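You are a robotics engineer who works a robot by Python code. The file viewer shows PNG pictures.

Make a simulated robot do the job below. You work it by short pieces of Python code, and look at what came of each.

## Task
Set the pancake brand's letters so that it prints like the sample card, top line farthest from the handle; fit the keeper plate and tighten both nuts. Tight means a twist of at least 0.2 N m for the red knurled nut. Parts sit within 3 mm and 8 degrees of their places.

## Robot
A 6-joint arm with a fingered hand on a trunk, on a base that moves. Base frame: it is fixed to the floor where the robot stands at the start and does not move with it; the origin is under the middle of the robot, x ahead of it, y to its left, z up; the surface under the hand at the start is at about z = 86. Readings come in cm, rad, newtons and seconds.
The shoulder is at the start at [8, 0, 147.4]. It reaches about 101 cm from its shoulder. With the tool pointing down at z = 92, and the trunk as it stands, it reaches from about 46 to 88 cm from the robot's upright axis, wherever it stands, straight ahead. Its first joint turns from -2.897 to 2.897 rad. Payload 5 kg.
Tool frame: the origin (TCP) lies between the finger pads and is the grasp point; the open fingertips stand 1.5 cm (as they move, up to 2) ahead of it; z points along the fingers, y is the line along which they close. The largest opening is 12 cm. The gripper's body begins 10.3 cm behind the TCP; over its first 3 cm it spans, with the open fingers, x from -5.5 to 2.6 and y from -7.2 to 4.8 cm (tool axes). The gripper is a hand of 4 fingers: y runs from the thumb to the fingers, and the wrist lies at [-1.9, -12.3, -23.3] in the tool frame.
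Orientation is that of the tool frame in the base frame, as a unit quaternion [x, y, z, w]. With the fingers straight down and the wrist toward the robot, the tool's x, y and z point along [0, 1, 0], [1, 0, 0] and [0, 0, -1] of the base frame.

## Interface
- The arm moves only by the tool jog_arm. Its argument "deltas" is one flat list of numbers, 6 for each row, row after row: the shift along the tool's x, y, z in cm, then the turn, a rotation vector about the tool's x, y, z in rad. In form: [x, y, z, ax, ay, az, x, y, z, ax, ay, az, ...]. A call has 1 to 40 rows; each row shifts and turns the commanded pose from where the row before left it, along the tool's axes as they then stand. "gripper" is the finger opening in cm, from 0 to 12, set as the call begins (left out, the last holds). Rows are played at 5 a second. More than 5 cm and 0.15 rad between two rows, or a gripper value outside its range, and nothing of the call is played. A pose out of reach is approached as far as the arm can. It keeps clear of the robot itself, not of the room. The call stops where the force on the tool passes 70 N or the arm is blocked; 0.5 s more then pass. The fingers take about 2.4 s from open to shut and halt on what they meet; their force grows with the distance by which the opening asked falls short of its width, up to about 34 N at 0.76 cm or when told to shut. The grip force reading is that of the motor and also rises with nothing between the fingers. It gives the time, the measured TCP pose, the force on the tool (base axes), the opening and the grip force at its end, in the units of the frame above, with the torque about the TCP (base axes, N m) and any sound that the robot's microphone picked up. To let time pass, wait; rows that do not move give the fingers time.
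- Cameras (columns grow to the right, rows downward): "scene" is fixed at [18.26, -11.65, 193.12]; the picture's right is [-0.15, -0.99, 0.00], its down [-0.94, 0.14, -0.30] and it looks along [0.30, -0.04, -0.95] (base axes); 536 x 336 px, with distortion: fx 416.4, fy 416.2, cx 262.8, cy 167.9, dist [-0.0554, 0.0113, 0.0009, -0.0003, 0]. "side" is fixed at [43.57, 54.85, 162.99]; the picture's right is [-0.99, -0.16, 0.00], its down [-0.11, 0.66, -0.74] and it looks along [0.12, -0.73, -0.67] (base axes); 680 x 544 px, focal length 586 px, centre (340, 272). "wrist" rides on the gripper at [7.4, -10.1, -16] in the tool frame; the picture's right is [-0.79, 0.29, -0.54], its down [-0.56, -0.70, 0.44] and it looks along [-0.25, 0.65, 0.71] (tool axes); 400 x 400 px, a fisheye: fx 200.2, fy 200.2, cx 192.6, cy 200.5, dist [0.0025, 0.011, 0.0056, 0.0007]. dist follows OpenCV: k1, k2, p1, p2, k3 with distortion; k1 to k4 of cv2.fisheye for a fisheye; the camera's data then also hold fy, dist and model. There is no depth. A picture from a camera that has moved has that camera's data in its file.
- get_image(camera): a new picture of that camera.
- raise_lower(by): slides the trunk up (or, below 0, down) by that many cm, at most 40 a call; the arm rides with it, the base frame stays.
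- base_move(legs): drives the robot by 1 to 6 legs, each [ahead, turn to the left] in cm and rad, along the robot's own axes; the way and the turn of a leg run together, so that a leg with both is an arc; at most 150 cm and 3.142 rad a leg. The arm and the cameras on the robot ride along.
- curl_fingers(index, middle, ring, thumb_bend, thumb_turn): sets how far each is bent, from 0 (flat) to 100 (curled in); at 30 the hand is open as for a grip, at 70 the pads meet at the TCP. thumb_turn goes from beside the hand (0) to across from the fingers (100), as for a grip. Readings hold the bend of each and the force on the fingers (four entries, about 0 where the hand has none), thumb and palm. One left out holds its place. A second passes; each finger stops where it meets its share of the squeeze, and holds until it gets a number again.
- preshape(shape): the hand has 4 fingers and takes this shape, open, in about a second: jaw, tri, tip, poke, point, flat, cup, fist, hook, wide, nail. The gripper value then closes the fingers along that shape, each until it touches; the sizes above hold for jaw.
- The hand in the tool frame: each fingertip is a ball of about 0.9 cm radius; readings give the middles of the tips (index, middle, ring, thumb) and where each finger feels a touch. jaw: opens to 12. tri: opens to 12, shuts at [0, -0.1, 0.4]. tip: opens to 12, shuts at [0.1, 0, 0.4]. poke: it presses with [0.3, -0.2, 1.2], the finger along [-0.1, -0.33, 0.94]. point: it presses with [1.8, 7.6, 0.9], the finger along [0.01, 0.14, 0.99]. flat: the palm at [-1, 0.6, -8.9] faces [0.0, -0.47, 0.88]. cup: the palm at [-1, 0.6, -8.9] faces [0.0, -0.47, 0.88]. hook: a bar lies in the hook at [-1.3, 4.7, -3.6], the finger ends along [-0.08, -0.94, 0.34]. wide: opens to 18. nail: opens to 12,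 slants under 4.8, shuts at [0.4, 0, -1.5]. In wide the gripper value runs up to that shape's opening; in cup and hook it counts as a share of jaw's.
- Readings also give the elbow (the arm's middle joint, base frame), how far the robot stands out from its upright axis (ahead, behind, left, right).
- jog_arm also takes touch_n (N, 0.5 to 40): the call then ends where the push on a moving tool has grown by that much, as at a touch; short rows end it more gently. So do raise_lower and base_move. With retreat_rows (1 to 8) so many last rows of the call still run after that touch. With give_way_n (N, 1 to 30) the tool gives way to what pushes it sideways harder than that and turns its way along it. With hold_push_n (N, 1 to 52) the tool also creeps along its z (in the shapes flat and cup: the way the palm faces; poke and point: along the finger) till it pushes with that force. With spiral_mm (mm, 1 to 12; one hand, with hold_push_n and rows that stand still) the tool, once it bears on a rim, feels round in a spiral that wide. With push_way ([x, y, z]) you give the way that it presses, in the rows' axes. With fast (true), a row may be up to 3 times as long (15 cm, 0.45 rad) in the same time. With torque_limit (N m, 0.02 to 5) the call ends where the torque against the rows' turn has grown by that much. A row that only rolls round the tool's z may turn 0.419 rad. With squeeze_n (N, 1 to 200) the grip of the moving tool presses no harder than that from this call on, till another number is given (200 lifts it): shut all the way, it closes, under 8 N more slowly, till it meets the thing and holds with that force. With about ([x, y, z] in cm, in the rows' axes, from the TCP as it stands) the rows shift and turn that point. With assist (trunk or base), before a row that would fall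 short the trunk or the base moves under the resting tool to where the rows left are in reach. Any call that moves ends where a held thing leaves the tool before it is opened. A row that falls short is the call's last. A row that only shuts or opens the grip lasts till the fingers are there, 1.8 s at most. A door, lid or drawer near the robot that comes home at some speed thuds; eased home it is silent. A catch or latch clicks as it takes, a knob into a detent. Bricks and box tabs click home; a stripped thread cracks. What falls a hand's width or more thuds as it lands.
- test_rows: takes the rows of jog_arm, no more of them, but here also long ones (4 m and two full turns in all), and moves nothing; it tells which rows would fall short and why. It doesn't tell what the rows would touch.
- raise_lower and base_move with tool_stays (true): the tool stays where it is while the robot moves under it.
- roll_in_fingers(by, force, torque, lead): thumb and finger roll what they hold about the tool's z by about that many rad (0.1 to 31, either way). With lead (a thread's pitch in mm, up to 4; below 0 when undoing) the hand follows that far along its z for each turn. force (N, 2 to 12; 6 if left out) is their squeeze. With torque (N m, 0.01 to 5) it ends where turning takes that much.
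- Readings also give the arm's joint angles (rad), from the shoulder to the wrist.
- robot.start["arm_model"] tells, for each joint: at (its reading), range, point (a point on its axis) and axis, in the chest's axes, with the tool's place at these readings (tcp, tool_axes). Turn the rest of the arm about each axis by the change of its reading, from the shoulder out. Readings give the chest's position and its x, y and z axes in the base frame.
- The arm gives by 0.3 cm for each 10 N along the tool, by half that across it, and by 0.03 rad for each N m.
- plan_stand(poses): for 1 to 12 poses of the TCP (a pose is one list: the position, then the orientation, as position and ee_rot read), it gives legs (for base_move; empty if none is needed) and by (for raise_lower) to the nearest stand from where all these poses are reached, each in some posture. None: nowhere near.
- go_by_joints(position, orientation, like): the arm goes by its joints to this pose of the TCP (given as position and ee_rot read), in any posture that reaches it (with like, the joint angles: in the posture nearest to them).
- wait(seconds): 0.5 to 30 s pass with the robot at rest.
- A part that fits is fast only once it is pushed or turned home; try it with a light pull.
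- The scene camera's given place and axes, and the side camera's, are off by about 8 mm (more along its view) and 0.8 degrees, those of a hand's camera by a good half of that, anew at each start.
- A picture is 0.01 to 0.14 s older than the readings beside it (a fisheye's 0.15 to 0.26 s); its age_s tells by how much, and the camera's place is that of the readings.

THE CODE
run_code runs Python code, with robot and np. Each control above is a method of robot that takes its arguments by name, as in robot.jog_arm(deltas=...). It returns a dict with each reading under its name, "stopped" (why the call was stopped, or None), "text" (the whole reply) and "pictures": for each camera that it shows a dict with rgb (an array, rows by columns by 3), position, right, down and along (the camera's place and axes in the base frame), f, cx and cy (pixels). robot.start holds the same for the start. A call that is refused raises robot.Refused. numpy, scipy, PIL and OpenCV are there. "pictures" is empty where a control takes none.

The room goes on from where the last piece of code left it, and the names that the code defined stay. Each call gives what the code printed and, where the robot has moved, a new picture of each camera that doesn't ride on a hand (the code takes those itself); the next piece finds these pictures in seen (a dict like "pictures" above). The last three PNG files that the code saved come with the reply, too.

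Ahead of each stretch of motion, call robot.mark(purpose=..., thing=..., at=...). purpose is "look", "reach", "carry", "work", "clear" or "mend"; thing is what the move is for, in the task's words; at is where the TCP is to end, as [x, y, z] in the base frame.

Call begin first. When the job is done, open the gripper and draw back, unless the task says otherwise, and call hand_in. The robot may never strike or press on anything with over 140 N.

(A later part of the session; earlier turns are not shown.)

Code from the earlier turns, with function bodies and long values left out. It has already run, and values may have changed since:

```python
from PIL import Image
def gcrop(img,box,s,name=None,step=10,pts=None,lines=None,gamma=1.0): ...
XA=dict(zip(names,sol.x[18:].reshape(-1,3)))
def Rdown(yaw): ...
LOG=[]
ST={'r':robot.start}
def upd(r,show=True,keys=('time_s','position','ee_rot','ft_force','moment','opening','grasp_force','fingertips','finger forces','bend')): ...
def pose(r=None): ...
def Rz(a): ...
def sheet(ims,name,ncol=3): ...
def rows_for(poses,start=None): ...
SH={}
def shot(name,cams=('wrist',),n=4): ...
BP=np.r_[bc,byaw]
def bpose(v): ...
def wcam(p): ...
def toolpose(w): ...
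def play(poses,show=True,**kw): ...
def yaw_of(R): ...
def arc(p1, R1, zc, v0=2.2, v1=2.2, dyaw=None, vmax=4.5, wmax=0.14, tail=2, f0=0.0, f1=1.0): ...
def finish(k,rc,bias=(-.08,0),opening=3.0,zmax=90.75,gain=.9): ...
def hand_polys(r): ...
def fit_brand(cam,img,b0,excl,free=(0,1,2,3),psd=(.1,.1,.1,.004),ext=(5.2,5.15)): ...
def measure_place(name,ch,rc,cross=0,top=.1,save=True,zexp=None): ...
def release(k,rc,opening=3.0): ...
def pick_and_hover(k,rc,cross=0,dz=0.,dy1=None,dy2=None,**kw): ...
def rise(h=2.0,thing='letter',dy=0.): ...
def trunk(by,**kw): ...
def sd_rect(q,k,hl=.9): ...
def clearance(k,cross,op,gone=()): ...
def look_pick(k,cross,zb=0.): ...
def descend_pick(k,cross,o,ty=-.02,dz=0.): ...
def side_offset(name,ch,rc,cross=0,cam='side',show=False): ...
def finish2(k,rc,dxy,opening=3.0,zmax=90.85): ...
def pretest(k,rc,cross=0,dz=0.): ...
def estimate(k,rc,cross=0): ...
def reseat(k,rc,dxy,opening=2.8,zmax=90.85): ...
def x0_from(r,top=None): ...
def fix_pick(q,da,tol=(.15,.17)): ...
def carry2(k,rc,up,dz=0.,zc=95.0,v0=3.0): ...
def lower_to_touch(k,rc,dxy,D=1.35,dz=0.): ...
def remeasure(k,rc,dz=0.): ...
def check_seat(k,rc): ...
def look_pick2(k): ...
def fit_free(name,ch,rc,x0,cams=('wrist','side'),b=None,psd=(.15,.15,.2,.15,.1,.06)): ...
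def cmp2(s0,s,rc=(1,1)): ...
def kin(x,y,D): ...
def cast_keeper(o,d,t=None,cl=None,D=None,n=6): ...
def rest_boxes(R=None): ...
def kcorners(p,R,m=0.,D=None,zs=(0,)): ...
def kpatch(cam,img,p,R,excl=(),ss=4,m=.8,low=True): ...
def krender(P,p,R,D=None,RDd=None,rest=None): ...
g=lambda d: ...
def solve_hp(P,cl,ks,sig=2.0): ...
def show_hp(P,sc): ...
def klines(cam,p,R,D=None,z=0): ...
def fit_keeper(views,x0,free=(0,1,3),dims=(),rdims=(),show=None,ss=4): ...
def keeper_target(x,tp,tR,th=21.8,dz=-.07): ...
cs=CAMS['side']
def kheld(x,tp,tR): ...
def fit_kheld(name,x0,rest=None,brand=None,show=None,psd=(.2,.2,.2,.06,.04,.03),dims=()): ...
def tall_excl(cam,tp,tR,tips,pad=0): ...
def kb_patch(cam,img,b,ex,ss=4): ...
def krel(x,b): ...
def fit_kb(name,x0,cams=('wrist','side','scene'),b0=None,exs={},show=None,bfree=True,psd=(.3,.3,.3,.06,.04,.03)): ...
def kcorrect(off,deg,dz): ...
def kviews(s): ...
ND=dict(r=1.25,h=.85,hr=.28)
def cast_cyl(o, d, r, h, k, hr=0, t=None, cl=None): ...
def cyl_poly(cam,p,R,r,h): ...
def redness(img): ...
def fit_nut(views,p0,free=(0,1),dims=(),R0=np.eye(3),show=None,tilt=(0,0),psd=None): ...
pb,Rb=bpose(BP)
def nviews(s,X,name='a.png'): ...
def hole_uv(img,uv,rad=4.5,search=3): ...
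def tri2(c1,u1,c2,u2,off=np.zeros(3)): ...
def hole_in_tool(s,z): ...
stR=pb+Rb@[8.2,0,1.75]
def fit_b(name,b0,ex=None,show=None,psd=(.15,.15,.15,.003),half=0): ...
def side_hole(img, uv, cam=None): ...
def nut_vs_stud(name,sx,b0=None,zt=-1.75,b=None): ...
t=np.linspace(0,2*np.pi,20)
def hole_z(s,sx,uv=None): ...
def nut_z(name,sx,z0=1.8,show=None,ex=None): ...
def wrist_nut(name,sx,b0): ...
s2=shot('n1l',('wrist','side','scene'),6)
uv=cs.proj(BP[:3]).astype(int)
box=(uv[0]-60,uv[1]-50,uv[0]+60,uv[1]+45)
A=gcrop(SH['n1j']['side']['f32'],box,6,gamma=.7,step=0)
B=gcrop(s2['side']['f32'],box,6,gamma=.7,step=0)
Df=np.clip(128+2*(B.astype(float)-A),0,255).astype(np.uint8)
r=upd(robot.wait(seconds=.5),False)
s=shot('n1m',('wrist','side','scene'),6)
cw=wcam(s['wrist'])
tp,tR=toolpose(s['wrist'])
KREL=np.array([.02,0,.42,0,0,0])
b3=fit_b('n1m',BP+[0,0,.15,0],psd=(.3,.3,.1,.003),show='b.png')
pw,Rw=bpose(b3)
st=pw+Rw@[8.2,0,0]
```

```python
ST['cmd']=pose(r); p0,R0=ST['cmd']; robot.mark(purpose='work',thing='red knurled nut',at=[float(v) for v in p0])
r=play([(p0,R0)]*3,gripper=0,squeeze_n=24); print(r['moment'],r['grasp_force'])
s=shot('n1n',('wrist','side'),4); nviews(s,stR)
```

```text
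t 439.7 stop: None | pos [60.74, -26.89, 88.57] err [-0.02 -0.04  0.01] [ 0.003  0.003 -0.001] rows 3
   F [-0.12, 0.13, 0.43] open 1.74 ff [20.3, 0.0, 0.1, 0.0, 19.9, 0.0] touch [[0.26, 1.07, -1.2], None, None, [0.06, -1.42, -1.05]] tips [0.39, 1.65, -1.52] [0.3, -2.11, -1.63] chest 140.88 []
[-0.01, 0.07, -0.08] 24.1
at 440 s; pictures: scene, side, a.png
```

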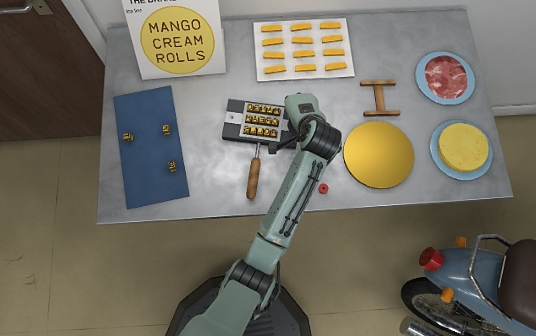

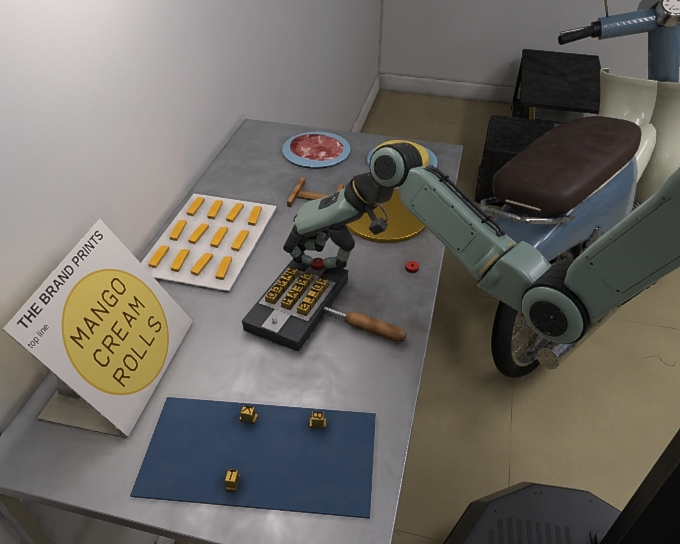

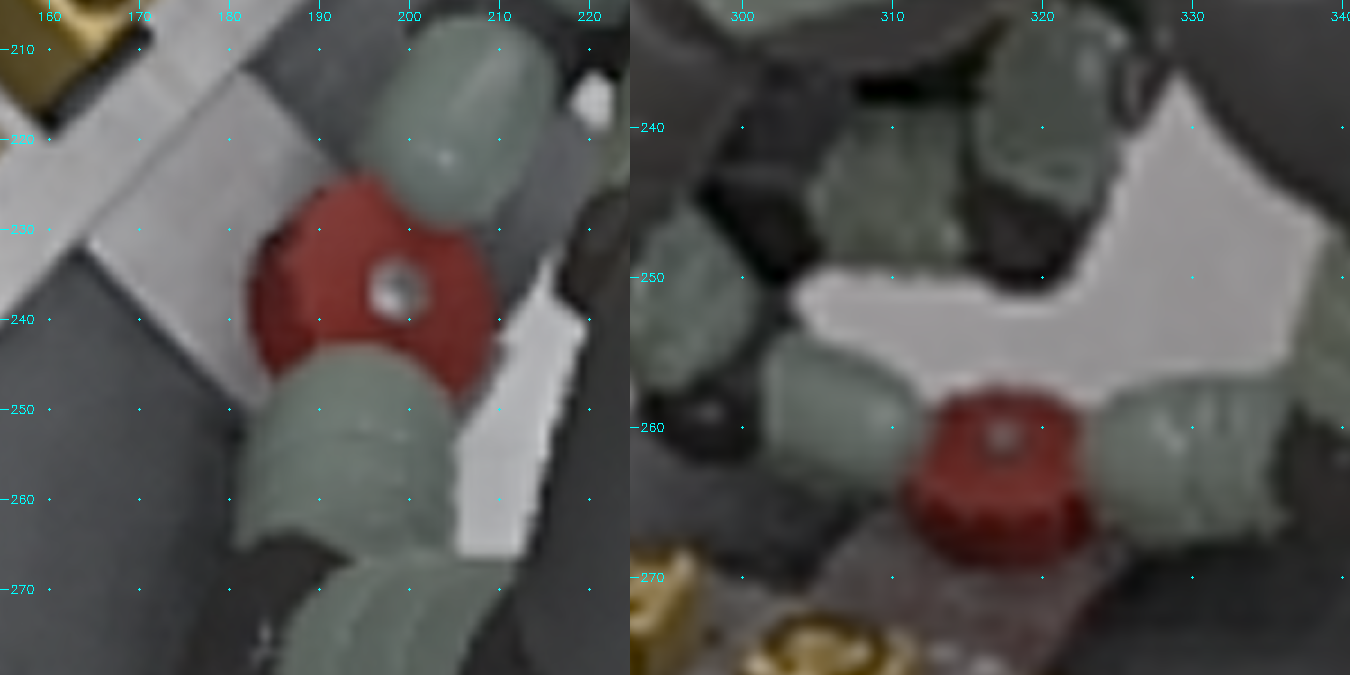

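```python
def twist(n,step,lim,cz=(.36,-.2,-1.3)):
    p0,R0=ST['cmd']; c=p0+R0@np.array(cz); ps=[(c+Rz(-step*i)@(p0-c),Rz(-step*i)@R0) for i in range(1,n+1)]
    y0=yaw_of(pose()[1]); r=robot.jog_arm(deltas=rows_for(ps),torque_limit=lim); upd(r,False)
    dy=y0-yaw_of(pose()[1]); ST['cmd']=ps[-1] if r['stopped'] is None else (c+Rz(-dy)@(p0-c),Rz(-dy)@R0)
    print('t',r['time_s'],r['stopped'],'| turned',round(dy,3),'M',r['moment'],'F',r['ft_force'],'open',r['opening'],r['finger forces'],r['fingertips'][0],r['fingertips'][3],r.get('touch'),[(k,r[k]) for k in r if 'sound' in k]); return r
robot.mark(purpose='work',thing='red knurled nut',at=[float(v) for v in ST['cmd'][0]])
r=twist(15,.04,.33); print(r['text'][-330:])
s=shot('n1o',('wrist','side'),4); nviews(s,stR)
```

```text
t 444.9 None | turned 0.585 M [-0.02, -0.06, 0.29] F [2.3, 2.1, 1.2] open 1.71 [22.9, 0.1, 0.0, 0.0, 21.9, 0.0] [0.46, 1.71, -1.37] [0.06, -2.11, -1.58] [[0.04, 0.98, -0.98], None, None, [0.0, -1.43, -1.13]] []
lbow: [19.04, -5.71, 101.76]
joints allow a turn about the tool's z of: [1.92, -2.618]
trunk travel left (down, up): [-68.8, 15.2]
robot x, y, heading: [0.27, 0.62, 0.001]
stands out: [66.9, 29.6, 33.8, 33.8]
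chest position: [-0.0, 0.09, 140.88]
chest axes: [[1.0, 0.0001, -0.0003], [-0.0001, 1.0, -0.0003], [0.0003, 0.0003, 1.0]]
at 445 s; pictures: scene, side, a.png
```

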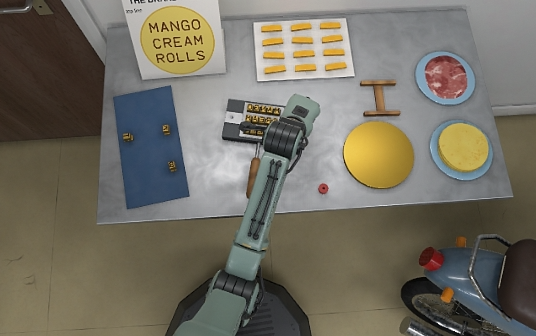

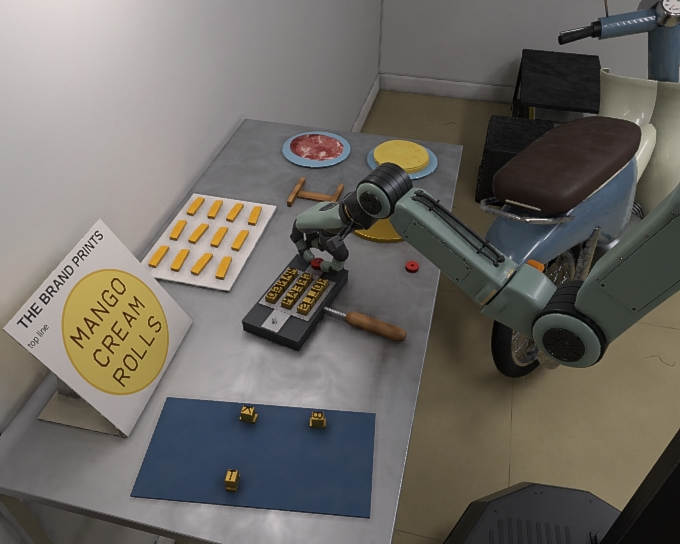

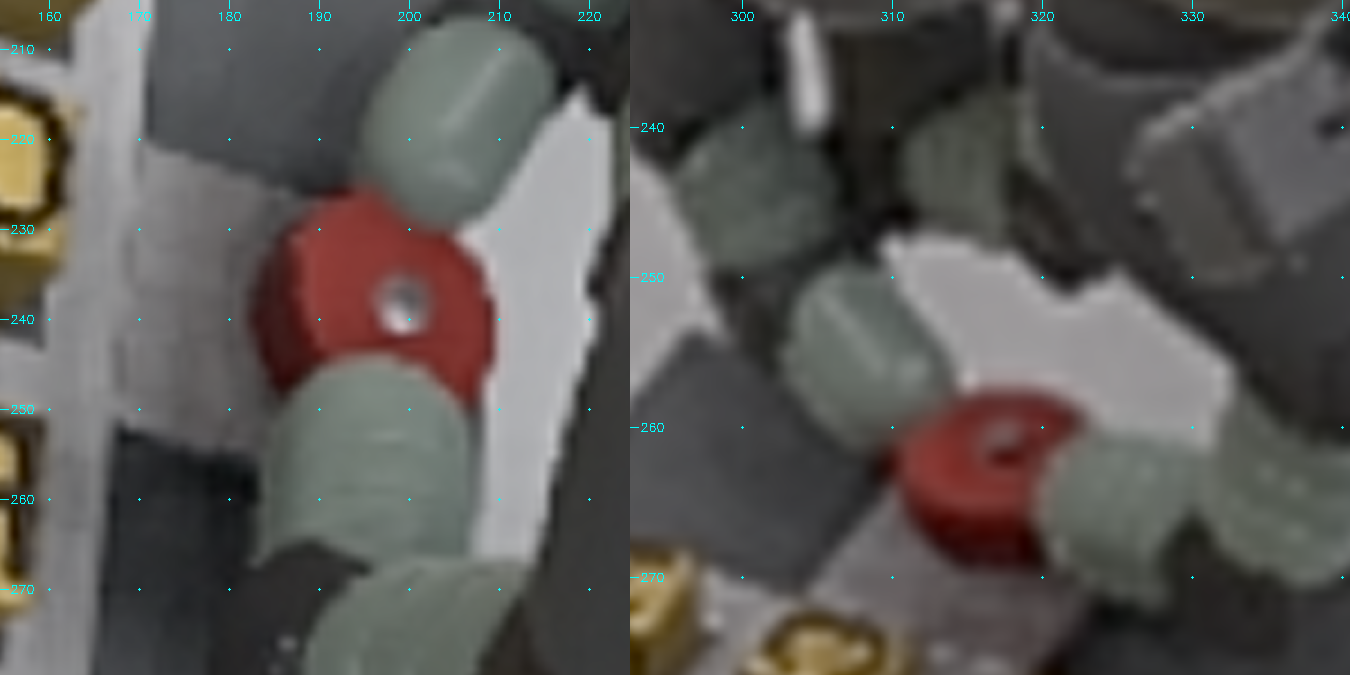

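```python
r=twist(3,.03,.08)
Ms=[r['moment'][2]]
r=upd(robot.wait(seconds=.5),False); print(r['moment'],r['mean force'],r['finger forces'],r.get('touch'),[(k,r[k]) for k in r if 'sound' in k])
print([l['moment'] for l in LOG if l['finger forces'][0]<.2 and l['finger forces'][4]<.2][-14:])
```

```text
t 445.9 None | turned 0.089 M [-0.03, -0.02, 0.37] F [2.8, 2.2, 1.6] open 1.7 [23.0, 0.0, 0.0, 0.0, 22.3, 0.1] [0.46, 1.71, -1.37] [0.06, -2.11, -1.58] [[-0.06, 1.02, -0.86], None, None, [0.11, -1.46, -1.19]] []
[-0.02, -0.04, 0.28] [1.11, 0.75, 2.14] [20.7, 0.1, 0.0, 0.1, 21.1, 0.1] [[0.11, 1.0, -0.84], None, None, [0.28, -1.42, -1.31]] []
[[0.0, 0.0, 0.0], [0.01, -0.03, 0.01], [0.03, -0.01, -0.01], [-0.01, -0.01, 0.01], [-0.01, 0.02, 0.0], [0.04, 0.01, 0.04], [0.0, 0.03, -0.02], [0.01, 0.0, 0.01], [-0.02, 0.0, 0.0], [0.01, 0.0, 0.0], [0.0, 0.05, 0.02], [0.02, -0.01, -0.01], [-0.03, -0.01, -0.05], [0.03, 0.0, 0.0]]
at 446 s; pictures: scene, side
```

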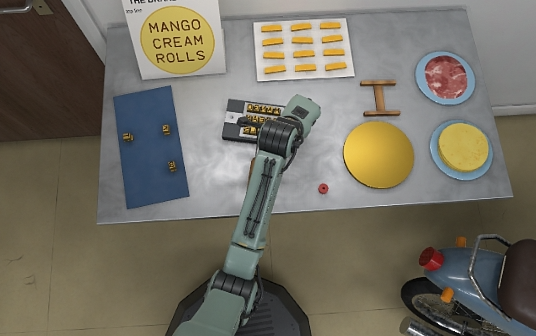

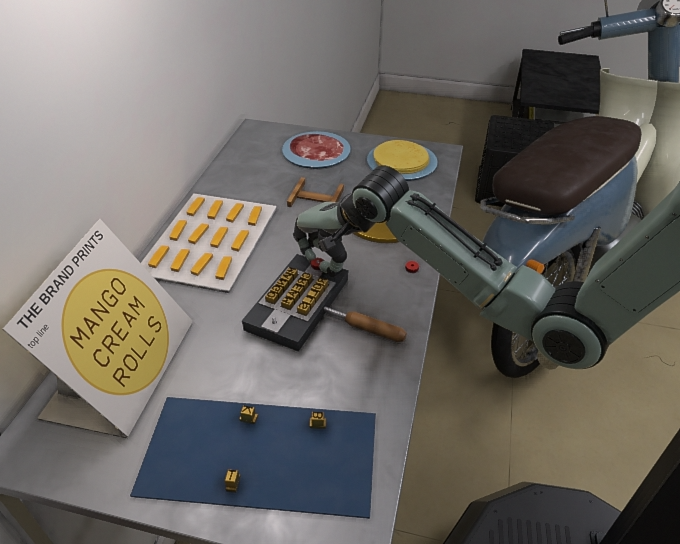

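```python
p0,R0=ST['cmd']; robot.mark(purpose='clear',thing='red knurled nut',at=[float(v) for v in p0+[0,0,2.5]])
r=play([(p0,R0)],gripper=3.6); print(r['moment'])
pc,Rc=pose(r); ST['cmd']=(pc,Rc)
R1=Rdown(BP[3]); p1=np.r_[42.96,-31.66,88.0]-R1@[.33,-.05,0]+[.1,.05,0]
ps=arc(p1,R1,91.6,v0=2.2,v1=1.5,vmax=4); print(np.round([p for p,_ in ps],1).tolist()); print(robot.test_rows(deltas=rows_for(ps))['text'][:60])
robot.mark(purpose='reach',thing='red knurled nut',at=[float(v) for v in p1]); r=play(ps,squeeze_n=5)
s=shot('n2a',('wrist','side','scene'),8); cw=wcam(s['wrist']); tp,tR=toolpose(s['wrist']); nviews(s,XA['n2']+[0,0,1])
uv=cs.proj(BP[:3]+[0,0,1]).astype(int); gcrop(s['side']['f32'],(uv[0]-55,uv[1]-50,uv[0]+55,uv[1]+45),10,'b.png',gamma=.7,step=0);
```

```text
t 448.0 stop: None | pos [60.5, -26.84, 88.48] err [ 0.03  0.09 -0.08] [0.003 0.004 0.001] rows 1
   F [0.15, -0.31, 0.95] open 3.79 ff [0.0, 0.0, 0.1, 0.1, 0.0, 0.1] touch None tips [0.25, 2.82, -1.5] [0.22, -2.83, -1.6] chest 140.88 []
[-0.02, -0.05, -0.03]
[[60.5, -26.8, 89.2], [60.5, -26.8, 90.6], [57.7, -27.7, 91.6], [54.0, -28.7, 91.6], [50.3, -29.8, 91.6], [46.6, -30.9, 91.6], [43.7, -31.7, 90.8], [43.0, -31.9, 89.2], [43.0, -31.9, 88.4], [43.0, -31.9, 88.0], [43.0, -31.9, 88.0], [43.0, -31.9, 88.0]]
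every row is in reach
fingertips at the last pose, as now be
t 450.5 stop: None | pos [43.28, -32.15, 87.85] err [ 0.27 -0.21 -0.15] [ 0.003 -0.     0.003] rows 12
   F [0.09, -0.48, -0.37] open 3.76 ff [0.2, 0.0, 0.1, 0.0, 0.0, 0.1] touch None tips [0.35, 2.7, -1.46] [0.22, -2.83, -1.6] chest 140.88 []
at 451 s; pictures: scene, side, a.png, b.png
```

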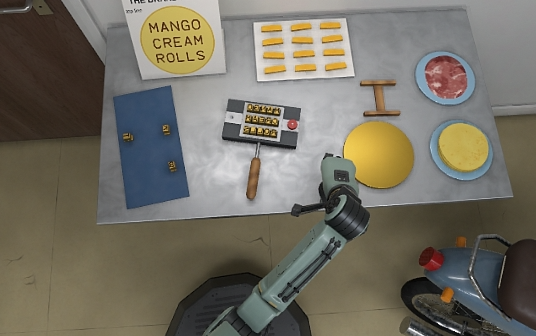

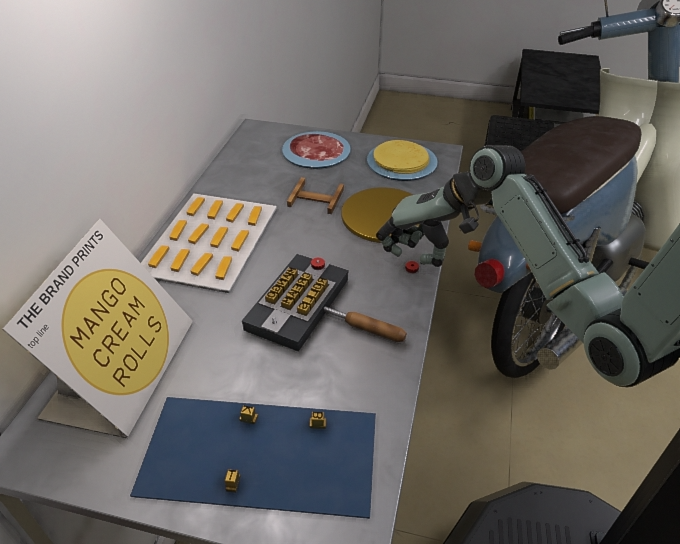

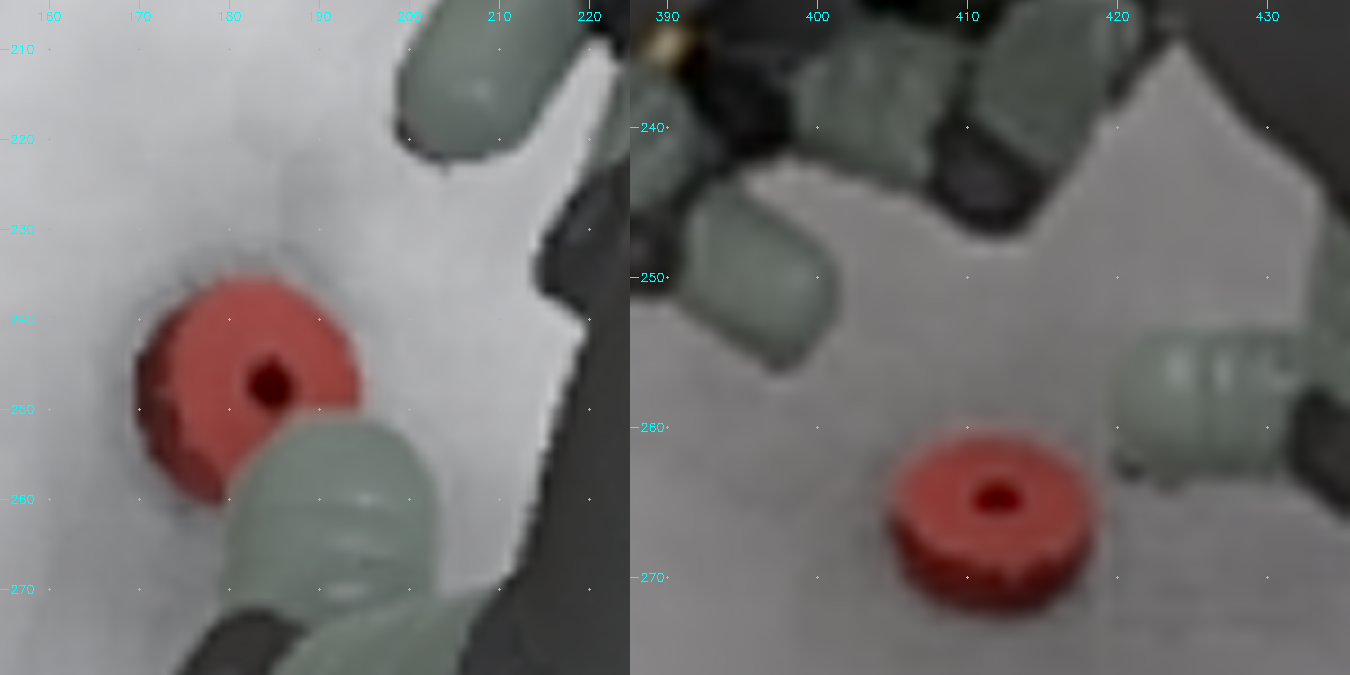

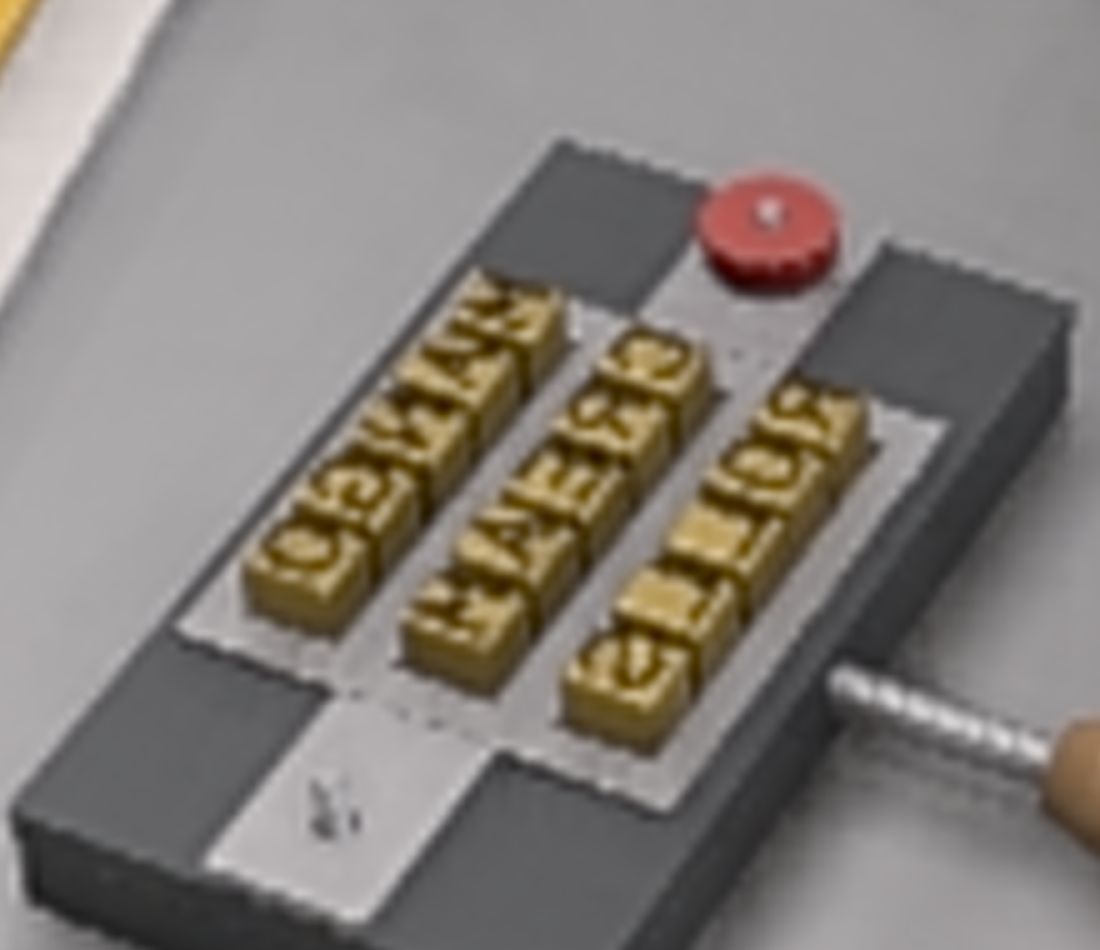

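```python
u=hole_uv(s['wrist']['f32'],(184.5,247.4)); d=tR.T@cw.ray(u); o=tR.T@(cw.pos-tp); print(u,tp)
for z in(.5,.7,.9): print(z,np.round(o+d*(z-o[2])/d[2],2))
u2=side_hole(s['side']['f32'],(412,264.7)); P_,e=tri2(cw,u,cs,u2); print(P_,e,tR.T@(P_+e/2-tp))
rel=o+d*(.7-o[2])/d[2]
p0,R0=ST['cmd']; dxy=tR@np.r_[rel[:2]-[.28,-.08],0]; dxy[2]=0; print(dxy)
pg=p0+dxy-[0,0,2.5]; robot.mark(purpose='reach',thing='red knurled nut',at=[float(v) for v in pg])
r=play([(p0+dxy*f-[0,0,z],R0) for f,z in((.8,.45),(1,1.0),(1,1.5),(1,1.85),(1,2.1),(1,2.3),(1,2.5),(1,2.7),(1,2.9),(1,3.05))],touch_n=2.5); print(ST['cmd'][0])
s=shot('n2b',('wrist','side'),4); cw=wcam(s['wrist']); tp,tR=toolpose(s['wrist']); nviews(s,XA['n2']); print(hole_in_tool(s,-1.75))
```

```text
[184.68870459 247.67380799] [ 43.2279171  -32.17272268  87.9075109 ]
0.5 [ 0.47 -0.63  0.5 ]
0.7 [ 0.38 -0.52  0.7 ]
0.9 [ 0.3  -0.41  0.9 ]
[ 42.90496635 -31.7209088   87.1748911 ] [-0.07869008  0.05649843 -0.06408158] [ 0.35625383 -0.48283357  0.76575425]
[-0.39224655  0.22354946  0.        ]
t 453.0 stop: stopped in row 10: the force on the tool changed by as much as was asked; the commanded pose now lies on the row's line, as far along as the tool got | pos [42.69, -31.86, 85.42] err [ 0.07 -0.14  0.47] [ 0.001 -0.002  0.001] rows 10
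   F [-0.2, -0.7, 2.0] open 3.59 ff [1.9, 0.0, 0.1, 0.0, 0.0, 0.1] touch [[0.79, 2.21, -0.49], None, None, None] tips [0.35, 2.7, -1.46] [0.22, -2.83, -1.6] chest 140.88 []
[ 42.62150889 -31.71699772  85.42      ]
[ 0.20336939  0.13251228 -1.75      ]
at 453 s; pictures: scene, side, a.png
```

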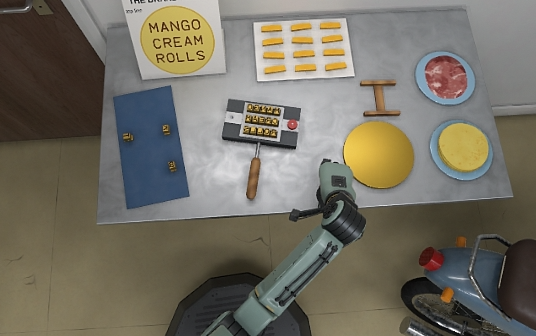

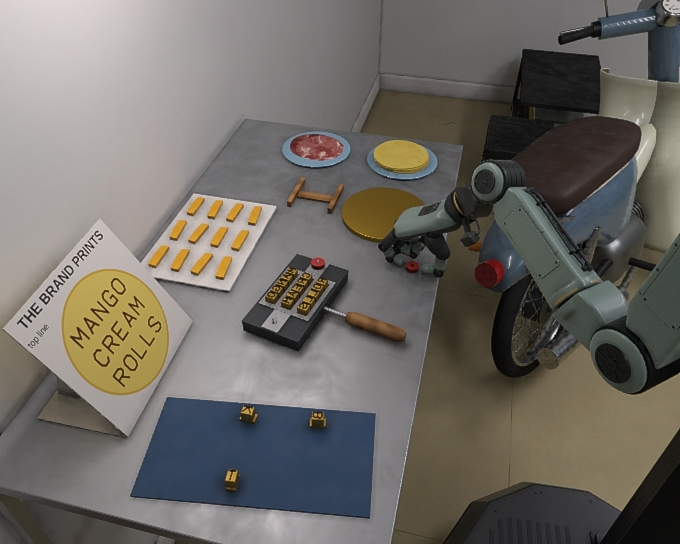

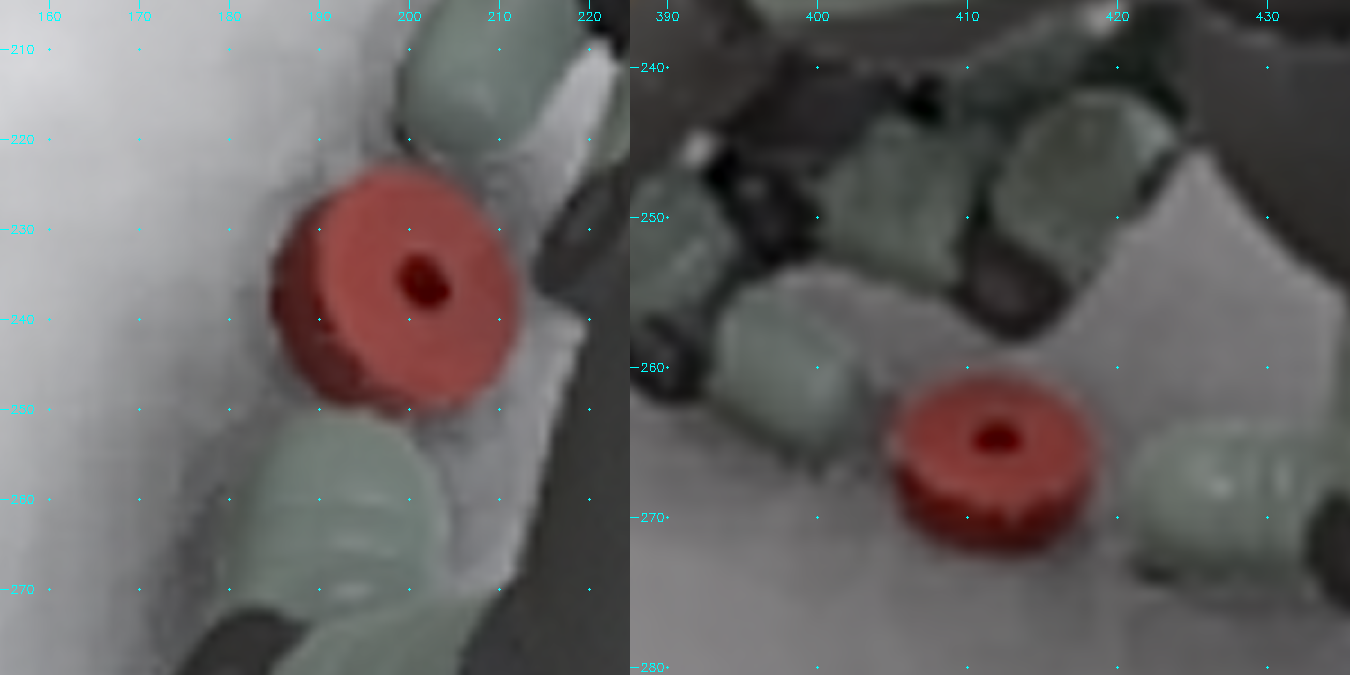

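```python
pc=ST['cmd']; r=play([pc]*3,gripper=0,squeeze_n=5,hold_push_n=3); ST['cmd']=(np.r_[pc[0][:2],r['position'][2]],pc[1])
s=shot('n2c',('wrist','side'),4); hn=hole_in_tool(s,-1.75); print(hn)
ok=r['finger forces'][0]>3 and r['finger forces'][4]>3 and 1.8<r['opening']<2.4 and r['touch'][3][2]<-1.35
if ok:
    p0,R0=ST['cmd']; stL=pb+Rb@[-8.2,0,1.75]; p1=stL+[0,0,.5+.78]-R0@hn+[-.05,.08,0]
    lift=[(p0+[0,0,z],R0) for z in(.4,1.2,2.0)]; keep=ST['cmd']; ST['cmd']=lift[-1]; ps=lift+arc(p1,R0,91.8,v0=1.8,v1=.7,vmax=3.2); ST['cmd']=keep
    print(np.round([p for p,_ in ps],1).tolist())
    robot.mark(purpose='carry',thing='red knurled nut',at=[float(v) for v in p1]); r=play(ps)
    s=shot('n2d',('wrist','side','scene'),8); cw=wcam(s['wrist']); tp,tR=toolpose(s['wrist']); nviews(s,stL+[0,0,.3]); print(tp)
else: nviews(s,XA['n2'])
```

```text
t 454.9 stop: None | pos [42.55, -31.8, 85.39] err [-0.07 -0.08 -0.03] [ 0.003 -0.     0.001] rows 3
   F [-0.3, 0.51, 3.55] open 2.04 ff [7.2, 0.0, 0.0, 0.0, 5.9, 0.0] touch [[0.36, 1.21, -1.3], None, None, [0.01, -1.31, -1.25]] tips [0.32, 1.83, -1.56] [0.32, -2.06, -1.71] chest 140.79 []
[ 0.08643362 -0.04723161 -1.75      ]
at 455 s; pictures: scene, side, a.png
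```

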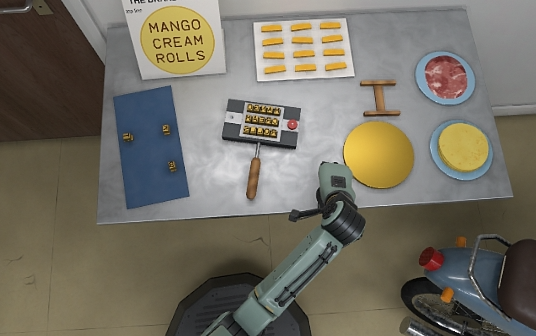

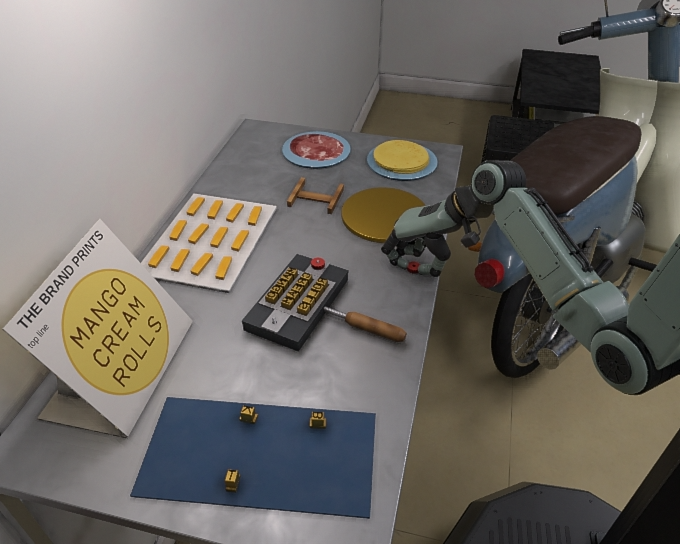

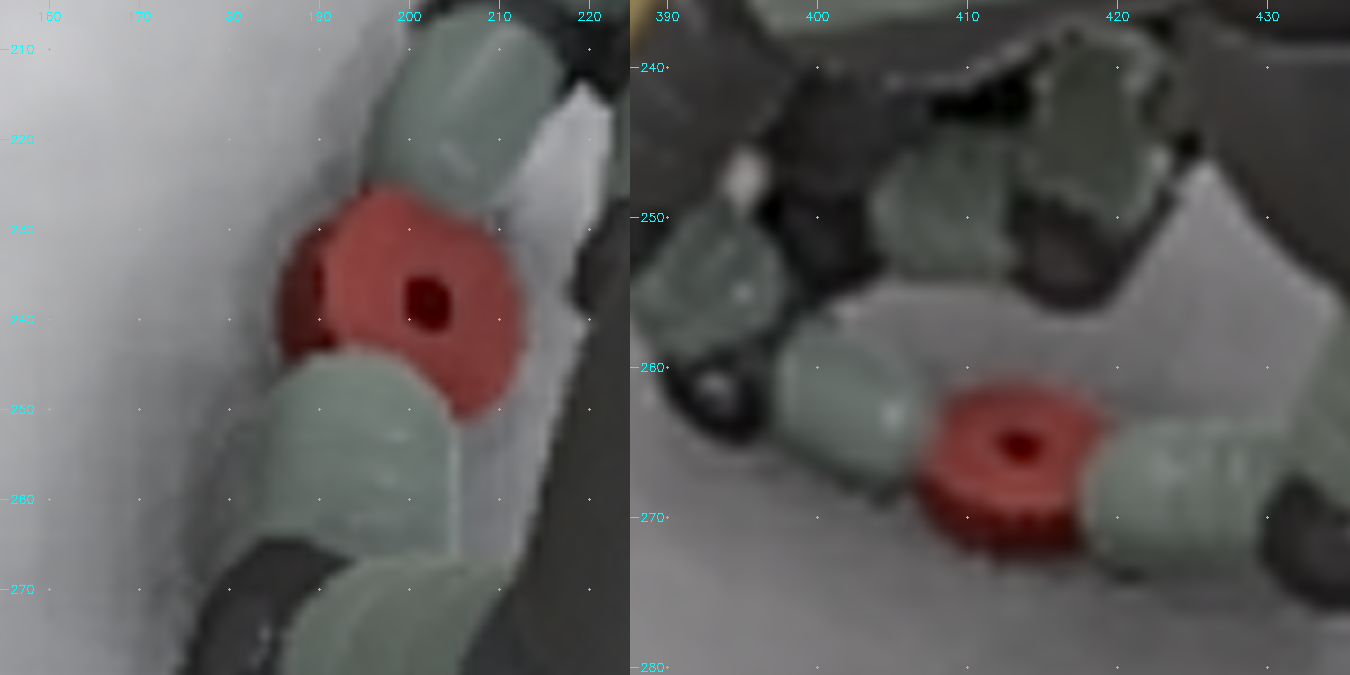

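```python
p0,R0=ST['cmd']; stL=pb+Rb@[-8.2,0,1.75]; p1=stL+[0,0,.5+.8]-R0@hn+[.05,.08,0]
lift=[(p0+[0,0,z],R0) for z in(.4,1.2,2.0)]; keep=ST['cmd']; ST['cmd']=lift[-1]; ps=lift+arc(p1,R0,91.8,v0=1.8,v1=.7,vmax=3.2); ST['cmd']=keep
print(np.round([p for p,_ in ps],1).tolist())
robot.mark(purpose='carry',thing='red knurled nut',at=[float(v) for v in p1]); r=play(ps)
s=shot('n2d',('wrist','side','scene'),8); cw=wcam(s['wrist']); tp,tR=toolpose(s['wrist']); print(tp)
uv=cs.proj(stL).astype(int)
Image.fromarray(np.hstack([gcrop(s['wrist']['f32'],(140,190,240,300),6,gamma=.7,step=10),gcrop(s['side']['f32'],(uv[0]-24,uv[1]-24,uv[0]+24,uv[1]+20),15,gamma=.7,step=10)])).save('a.png')
```

```text
[[42.6, -31.7, 85.8], [42.6, -31.7, 86.6], [42.6, -31.7, 87.4], [42.6, -31.7, 88.2], [42.7, -31.6, 89.6], [44.0, -30.5, 91.2], [46.2, -28.4, 91.8], [48.6, -26.2, 91.8], [50.9, -24.1, 91.8], [53.3, -21.9, 91.8], [55.6, -19.8, 91.8], [58.0, -17.6, 91.8], [60.3, -15.5, 91.8], [62.6, -13.3, 91.8], [65.0, -11.2, 91.3], [65.5, -10.7, 90.5], [65.5, -10.7, 90.1], [65.5, -10.7, 90.1], [65.5, -10.7, 90.1]]
t 458.8 stop: None | pos [65.49, -10.6, 89.92] err [ 0.04  0.12 -0.16] [ 0.003 -0.     0.001] rows 19
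   F [0.58, 0.18, -0.29] open 1.97 ff [4.4, 0.0, 0.0, 0.1, 4.2, 0.1] touch [[0.17, 1.21, -1.46], None, None, [0.1, -1.29, -1.39]] tips [0.32, 1.83, -1.56] [0.32, -2.06, -1.71] chest 140.89 []
[ 65.42722256 -10.68993038  90.12448329]
at 459 s; pictures: scene, side, a.png
```

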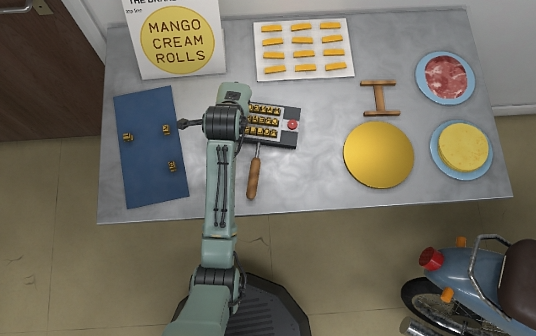

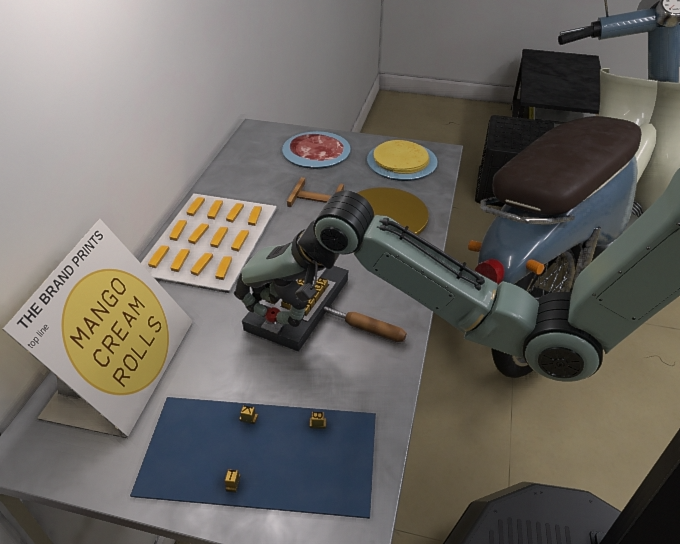

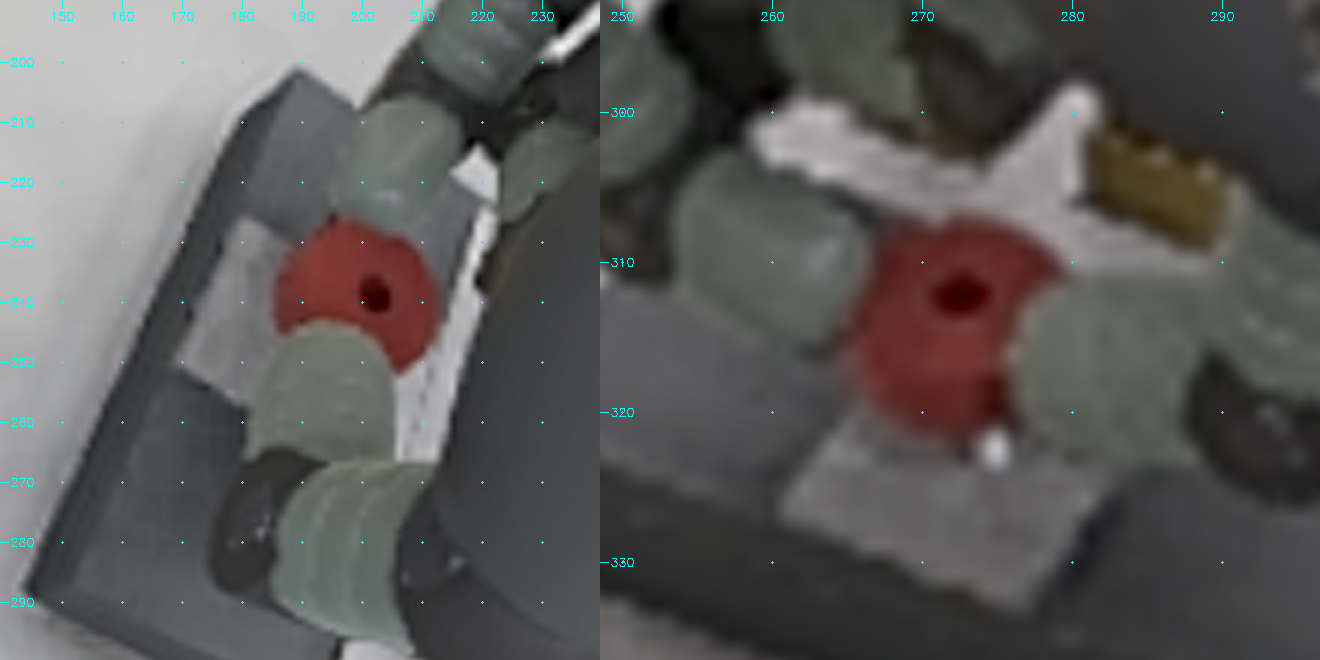

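```python
ysk=fit_kb('n2a',[0,0,.42,0,0,0],('side','scene'))
KREL=np.r_[ysk[0],ysk[1],.42,0,0,ysk[5]]
HN2=[np.array([[180,264],[184,238],[187,229],[194,224],[194,208],[206,192],[240,165],[400,150],[400,400],[230,330],[200,300],[174,290],[173,275]],float)]
b4=fit_b('n2d',BP+[0,0,.1,0],ex=HN2,psd=(.3,.3,.03,.002),show='b.png'); nut_vs_stud('n2d',-1,b=b4)
print('rise by readings',r['position'][2]-85.4,'cmd',ST['cmd'][0][2]-85.39)
pw,Rw=bpose(b4); st=pw+Rw@[-8.2,0,0]
a=gcrop(s['wrist']['f32'],(140,195,225,295),7,gamma=.7,step=0,lines=klines(cw,*krel(KREL,b4))[:1]+[cw.proj(st+np.c_[.3*np.cos(t),.3*np.sin(t),0*t+z]) for z in(1.75,2.97)]+[cw.proj(np.array([[-10,y,0] for y in np.linspace(-5.55,5.55,12)])@Rw.T+pw)])
S_=pb+Rb@[-8.2,0,0]; b=gcrop(s['side']['f32'],(258,302,290,334),21.87,gamma=.7,step=0,lines=[cs.proj(S_+np.c_[.3*np.cos(t),.3*np.sin(t),0*t+z]) for z in(.42,1.75,2.97)])
sheet([a,b],'a.png',2)
```

```text
('side', 'scene') plate [ 0.029 -0.031  0.499] deg [-0.05 -0.4  -0.6 ] holes [0.03 0.05 0.44] [ 0.03 -0.12  0.56] 11.82 brand d []
brand d [-0.041  0.062  0.103 -0.001] 5.78
px [202.23 238.94] [272.52 312.08] hole in tool [ 0.06 -0.1  -1.75]
 top z 2.79 wrist [0.068 0.122] side [0.147 0.153]
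 top z 2.89 wrist [0.016 0.054] side [0.067 0.097]
 top z 2.99 wrist [-0.035 -0.014] side [-0.013  0.042]
 top z 3.09 wrist [-0.086 -0.082] side [-0.093 -0.014]
 top z 3.19 wrist [-0.137 -0.15 ] side [-0.173 -0.07 ]
rise by readings 4.519999999999996 cmd 4.694745309372635
at 459 s; pictures: b.png, a.png
```

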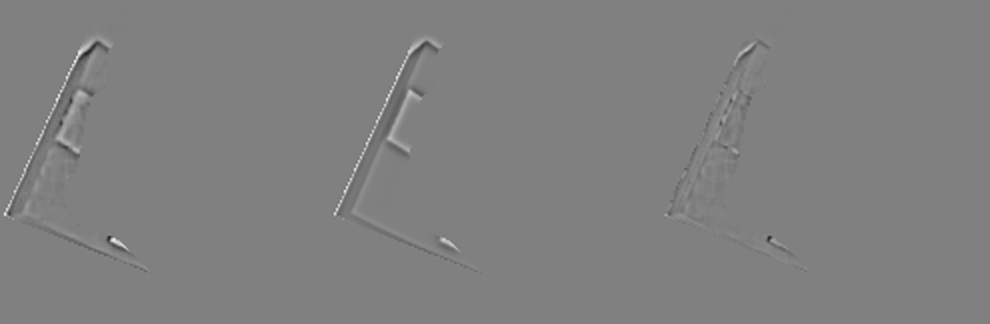

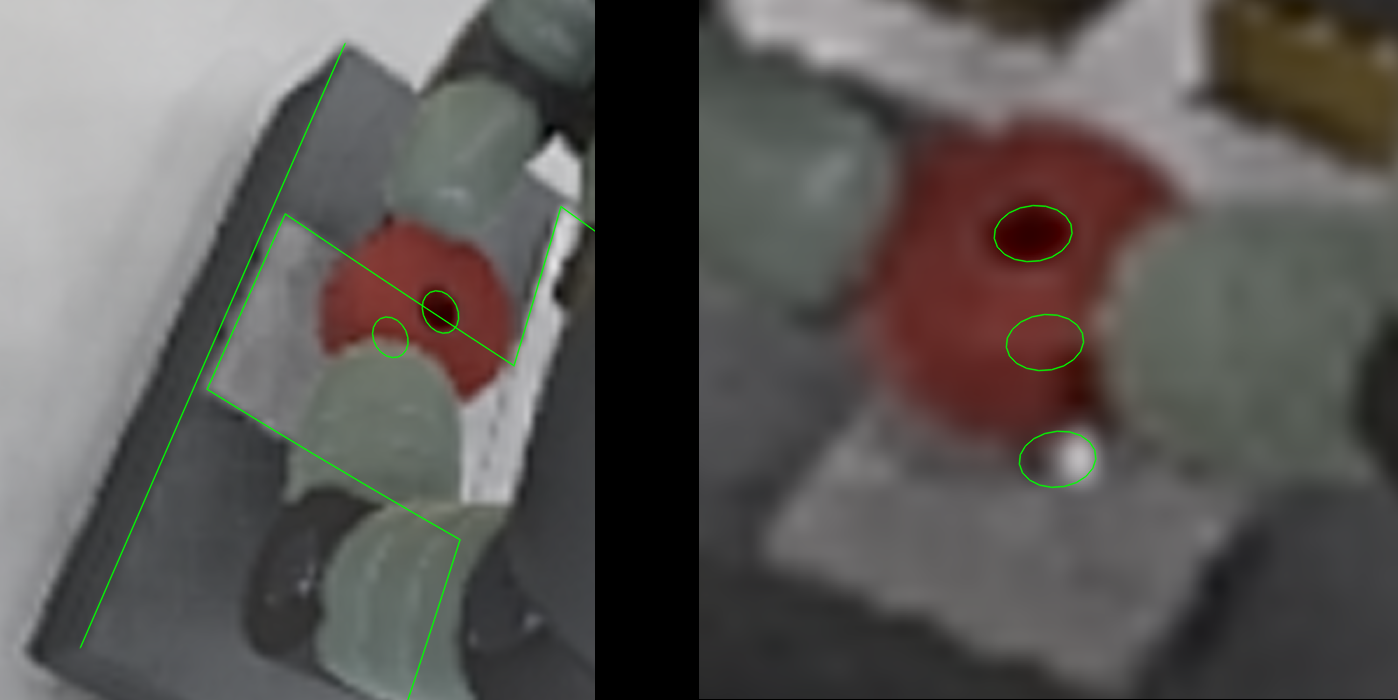

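```python
p0,R0=ST['cmd']; p=p0-Rb@[-.01,.01,0]; robot.mark(purpose='carry',thing='red knurled nut',at=[float(v) for v in p-[0,0,1.3]])
r=play([(p-[0,0,z],R0) for z in(.15,.35,.5,.65,.8,.95,1.1,1.25,1.4,1.55,1.7,1.85)],touch_n=3.2); print(ST['cmd'][0],r['moment'])
s=shot('n2e',('wrist','side'),8); cw=wcam(s['wrist']); tp,tR=toolpose(s['wrist'])
def lviews(s,zs=(.42,1.75)):
    a=gcrop(s['wrist']['f32'],(165,205,230,275),10,gamma=.7,step=10)
    b=gcrop(s['side']['f32'],(258,304,290,336),21.87,gamma=.7,step=2)
    sheet([a,b],'a.png',2)
lviews(s); print([np.round(cs.proj(S_+[0,0,z]),1) for z in(2.5,2,1.75,1.5,1.3)])
```

```text
t 461.4 stop: stopped in row 10: the force on the tool changed by as much as was asked; the commanded pose now lies on the row's line, as far along as the tool got | pos [65.39, -10.73, 88.89] err [-0.05 -0.01  0.66] [ 0.003 -0.     0.001] rows 12
   F [0.3, 0.1, 0.9] open 2.01 ff [3.3, 0.0, 0.1, 0.0, 4.0, 0.1] touch [[0.1, 1.21, -1.45], None, None, [0.02, -1.43, -1.26]] tips [0.48, 1.74, -1.51] [0.06, -2.25, -1.74] chest 140.88 []
[ 65.44158584 -10.72482188  88.89      ] [-0.01, 0.0, -0.02]
[array([273. , 314.1]), array([273.2, 316.1]), array([273.3, 317.2]), array([273.4, 318.2]), array([273.5, 319. ])]
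at 461 s; pictures: scene, side, a.png
```

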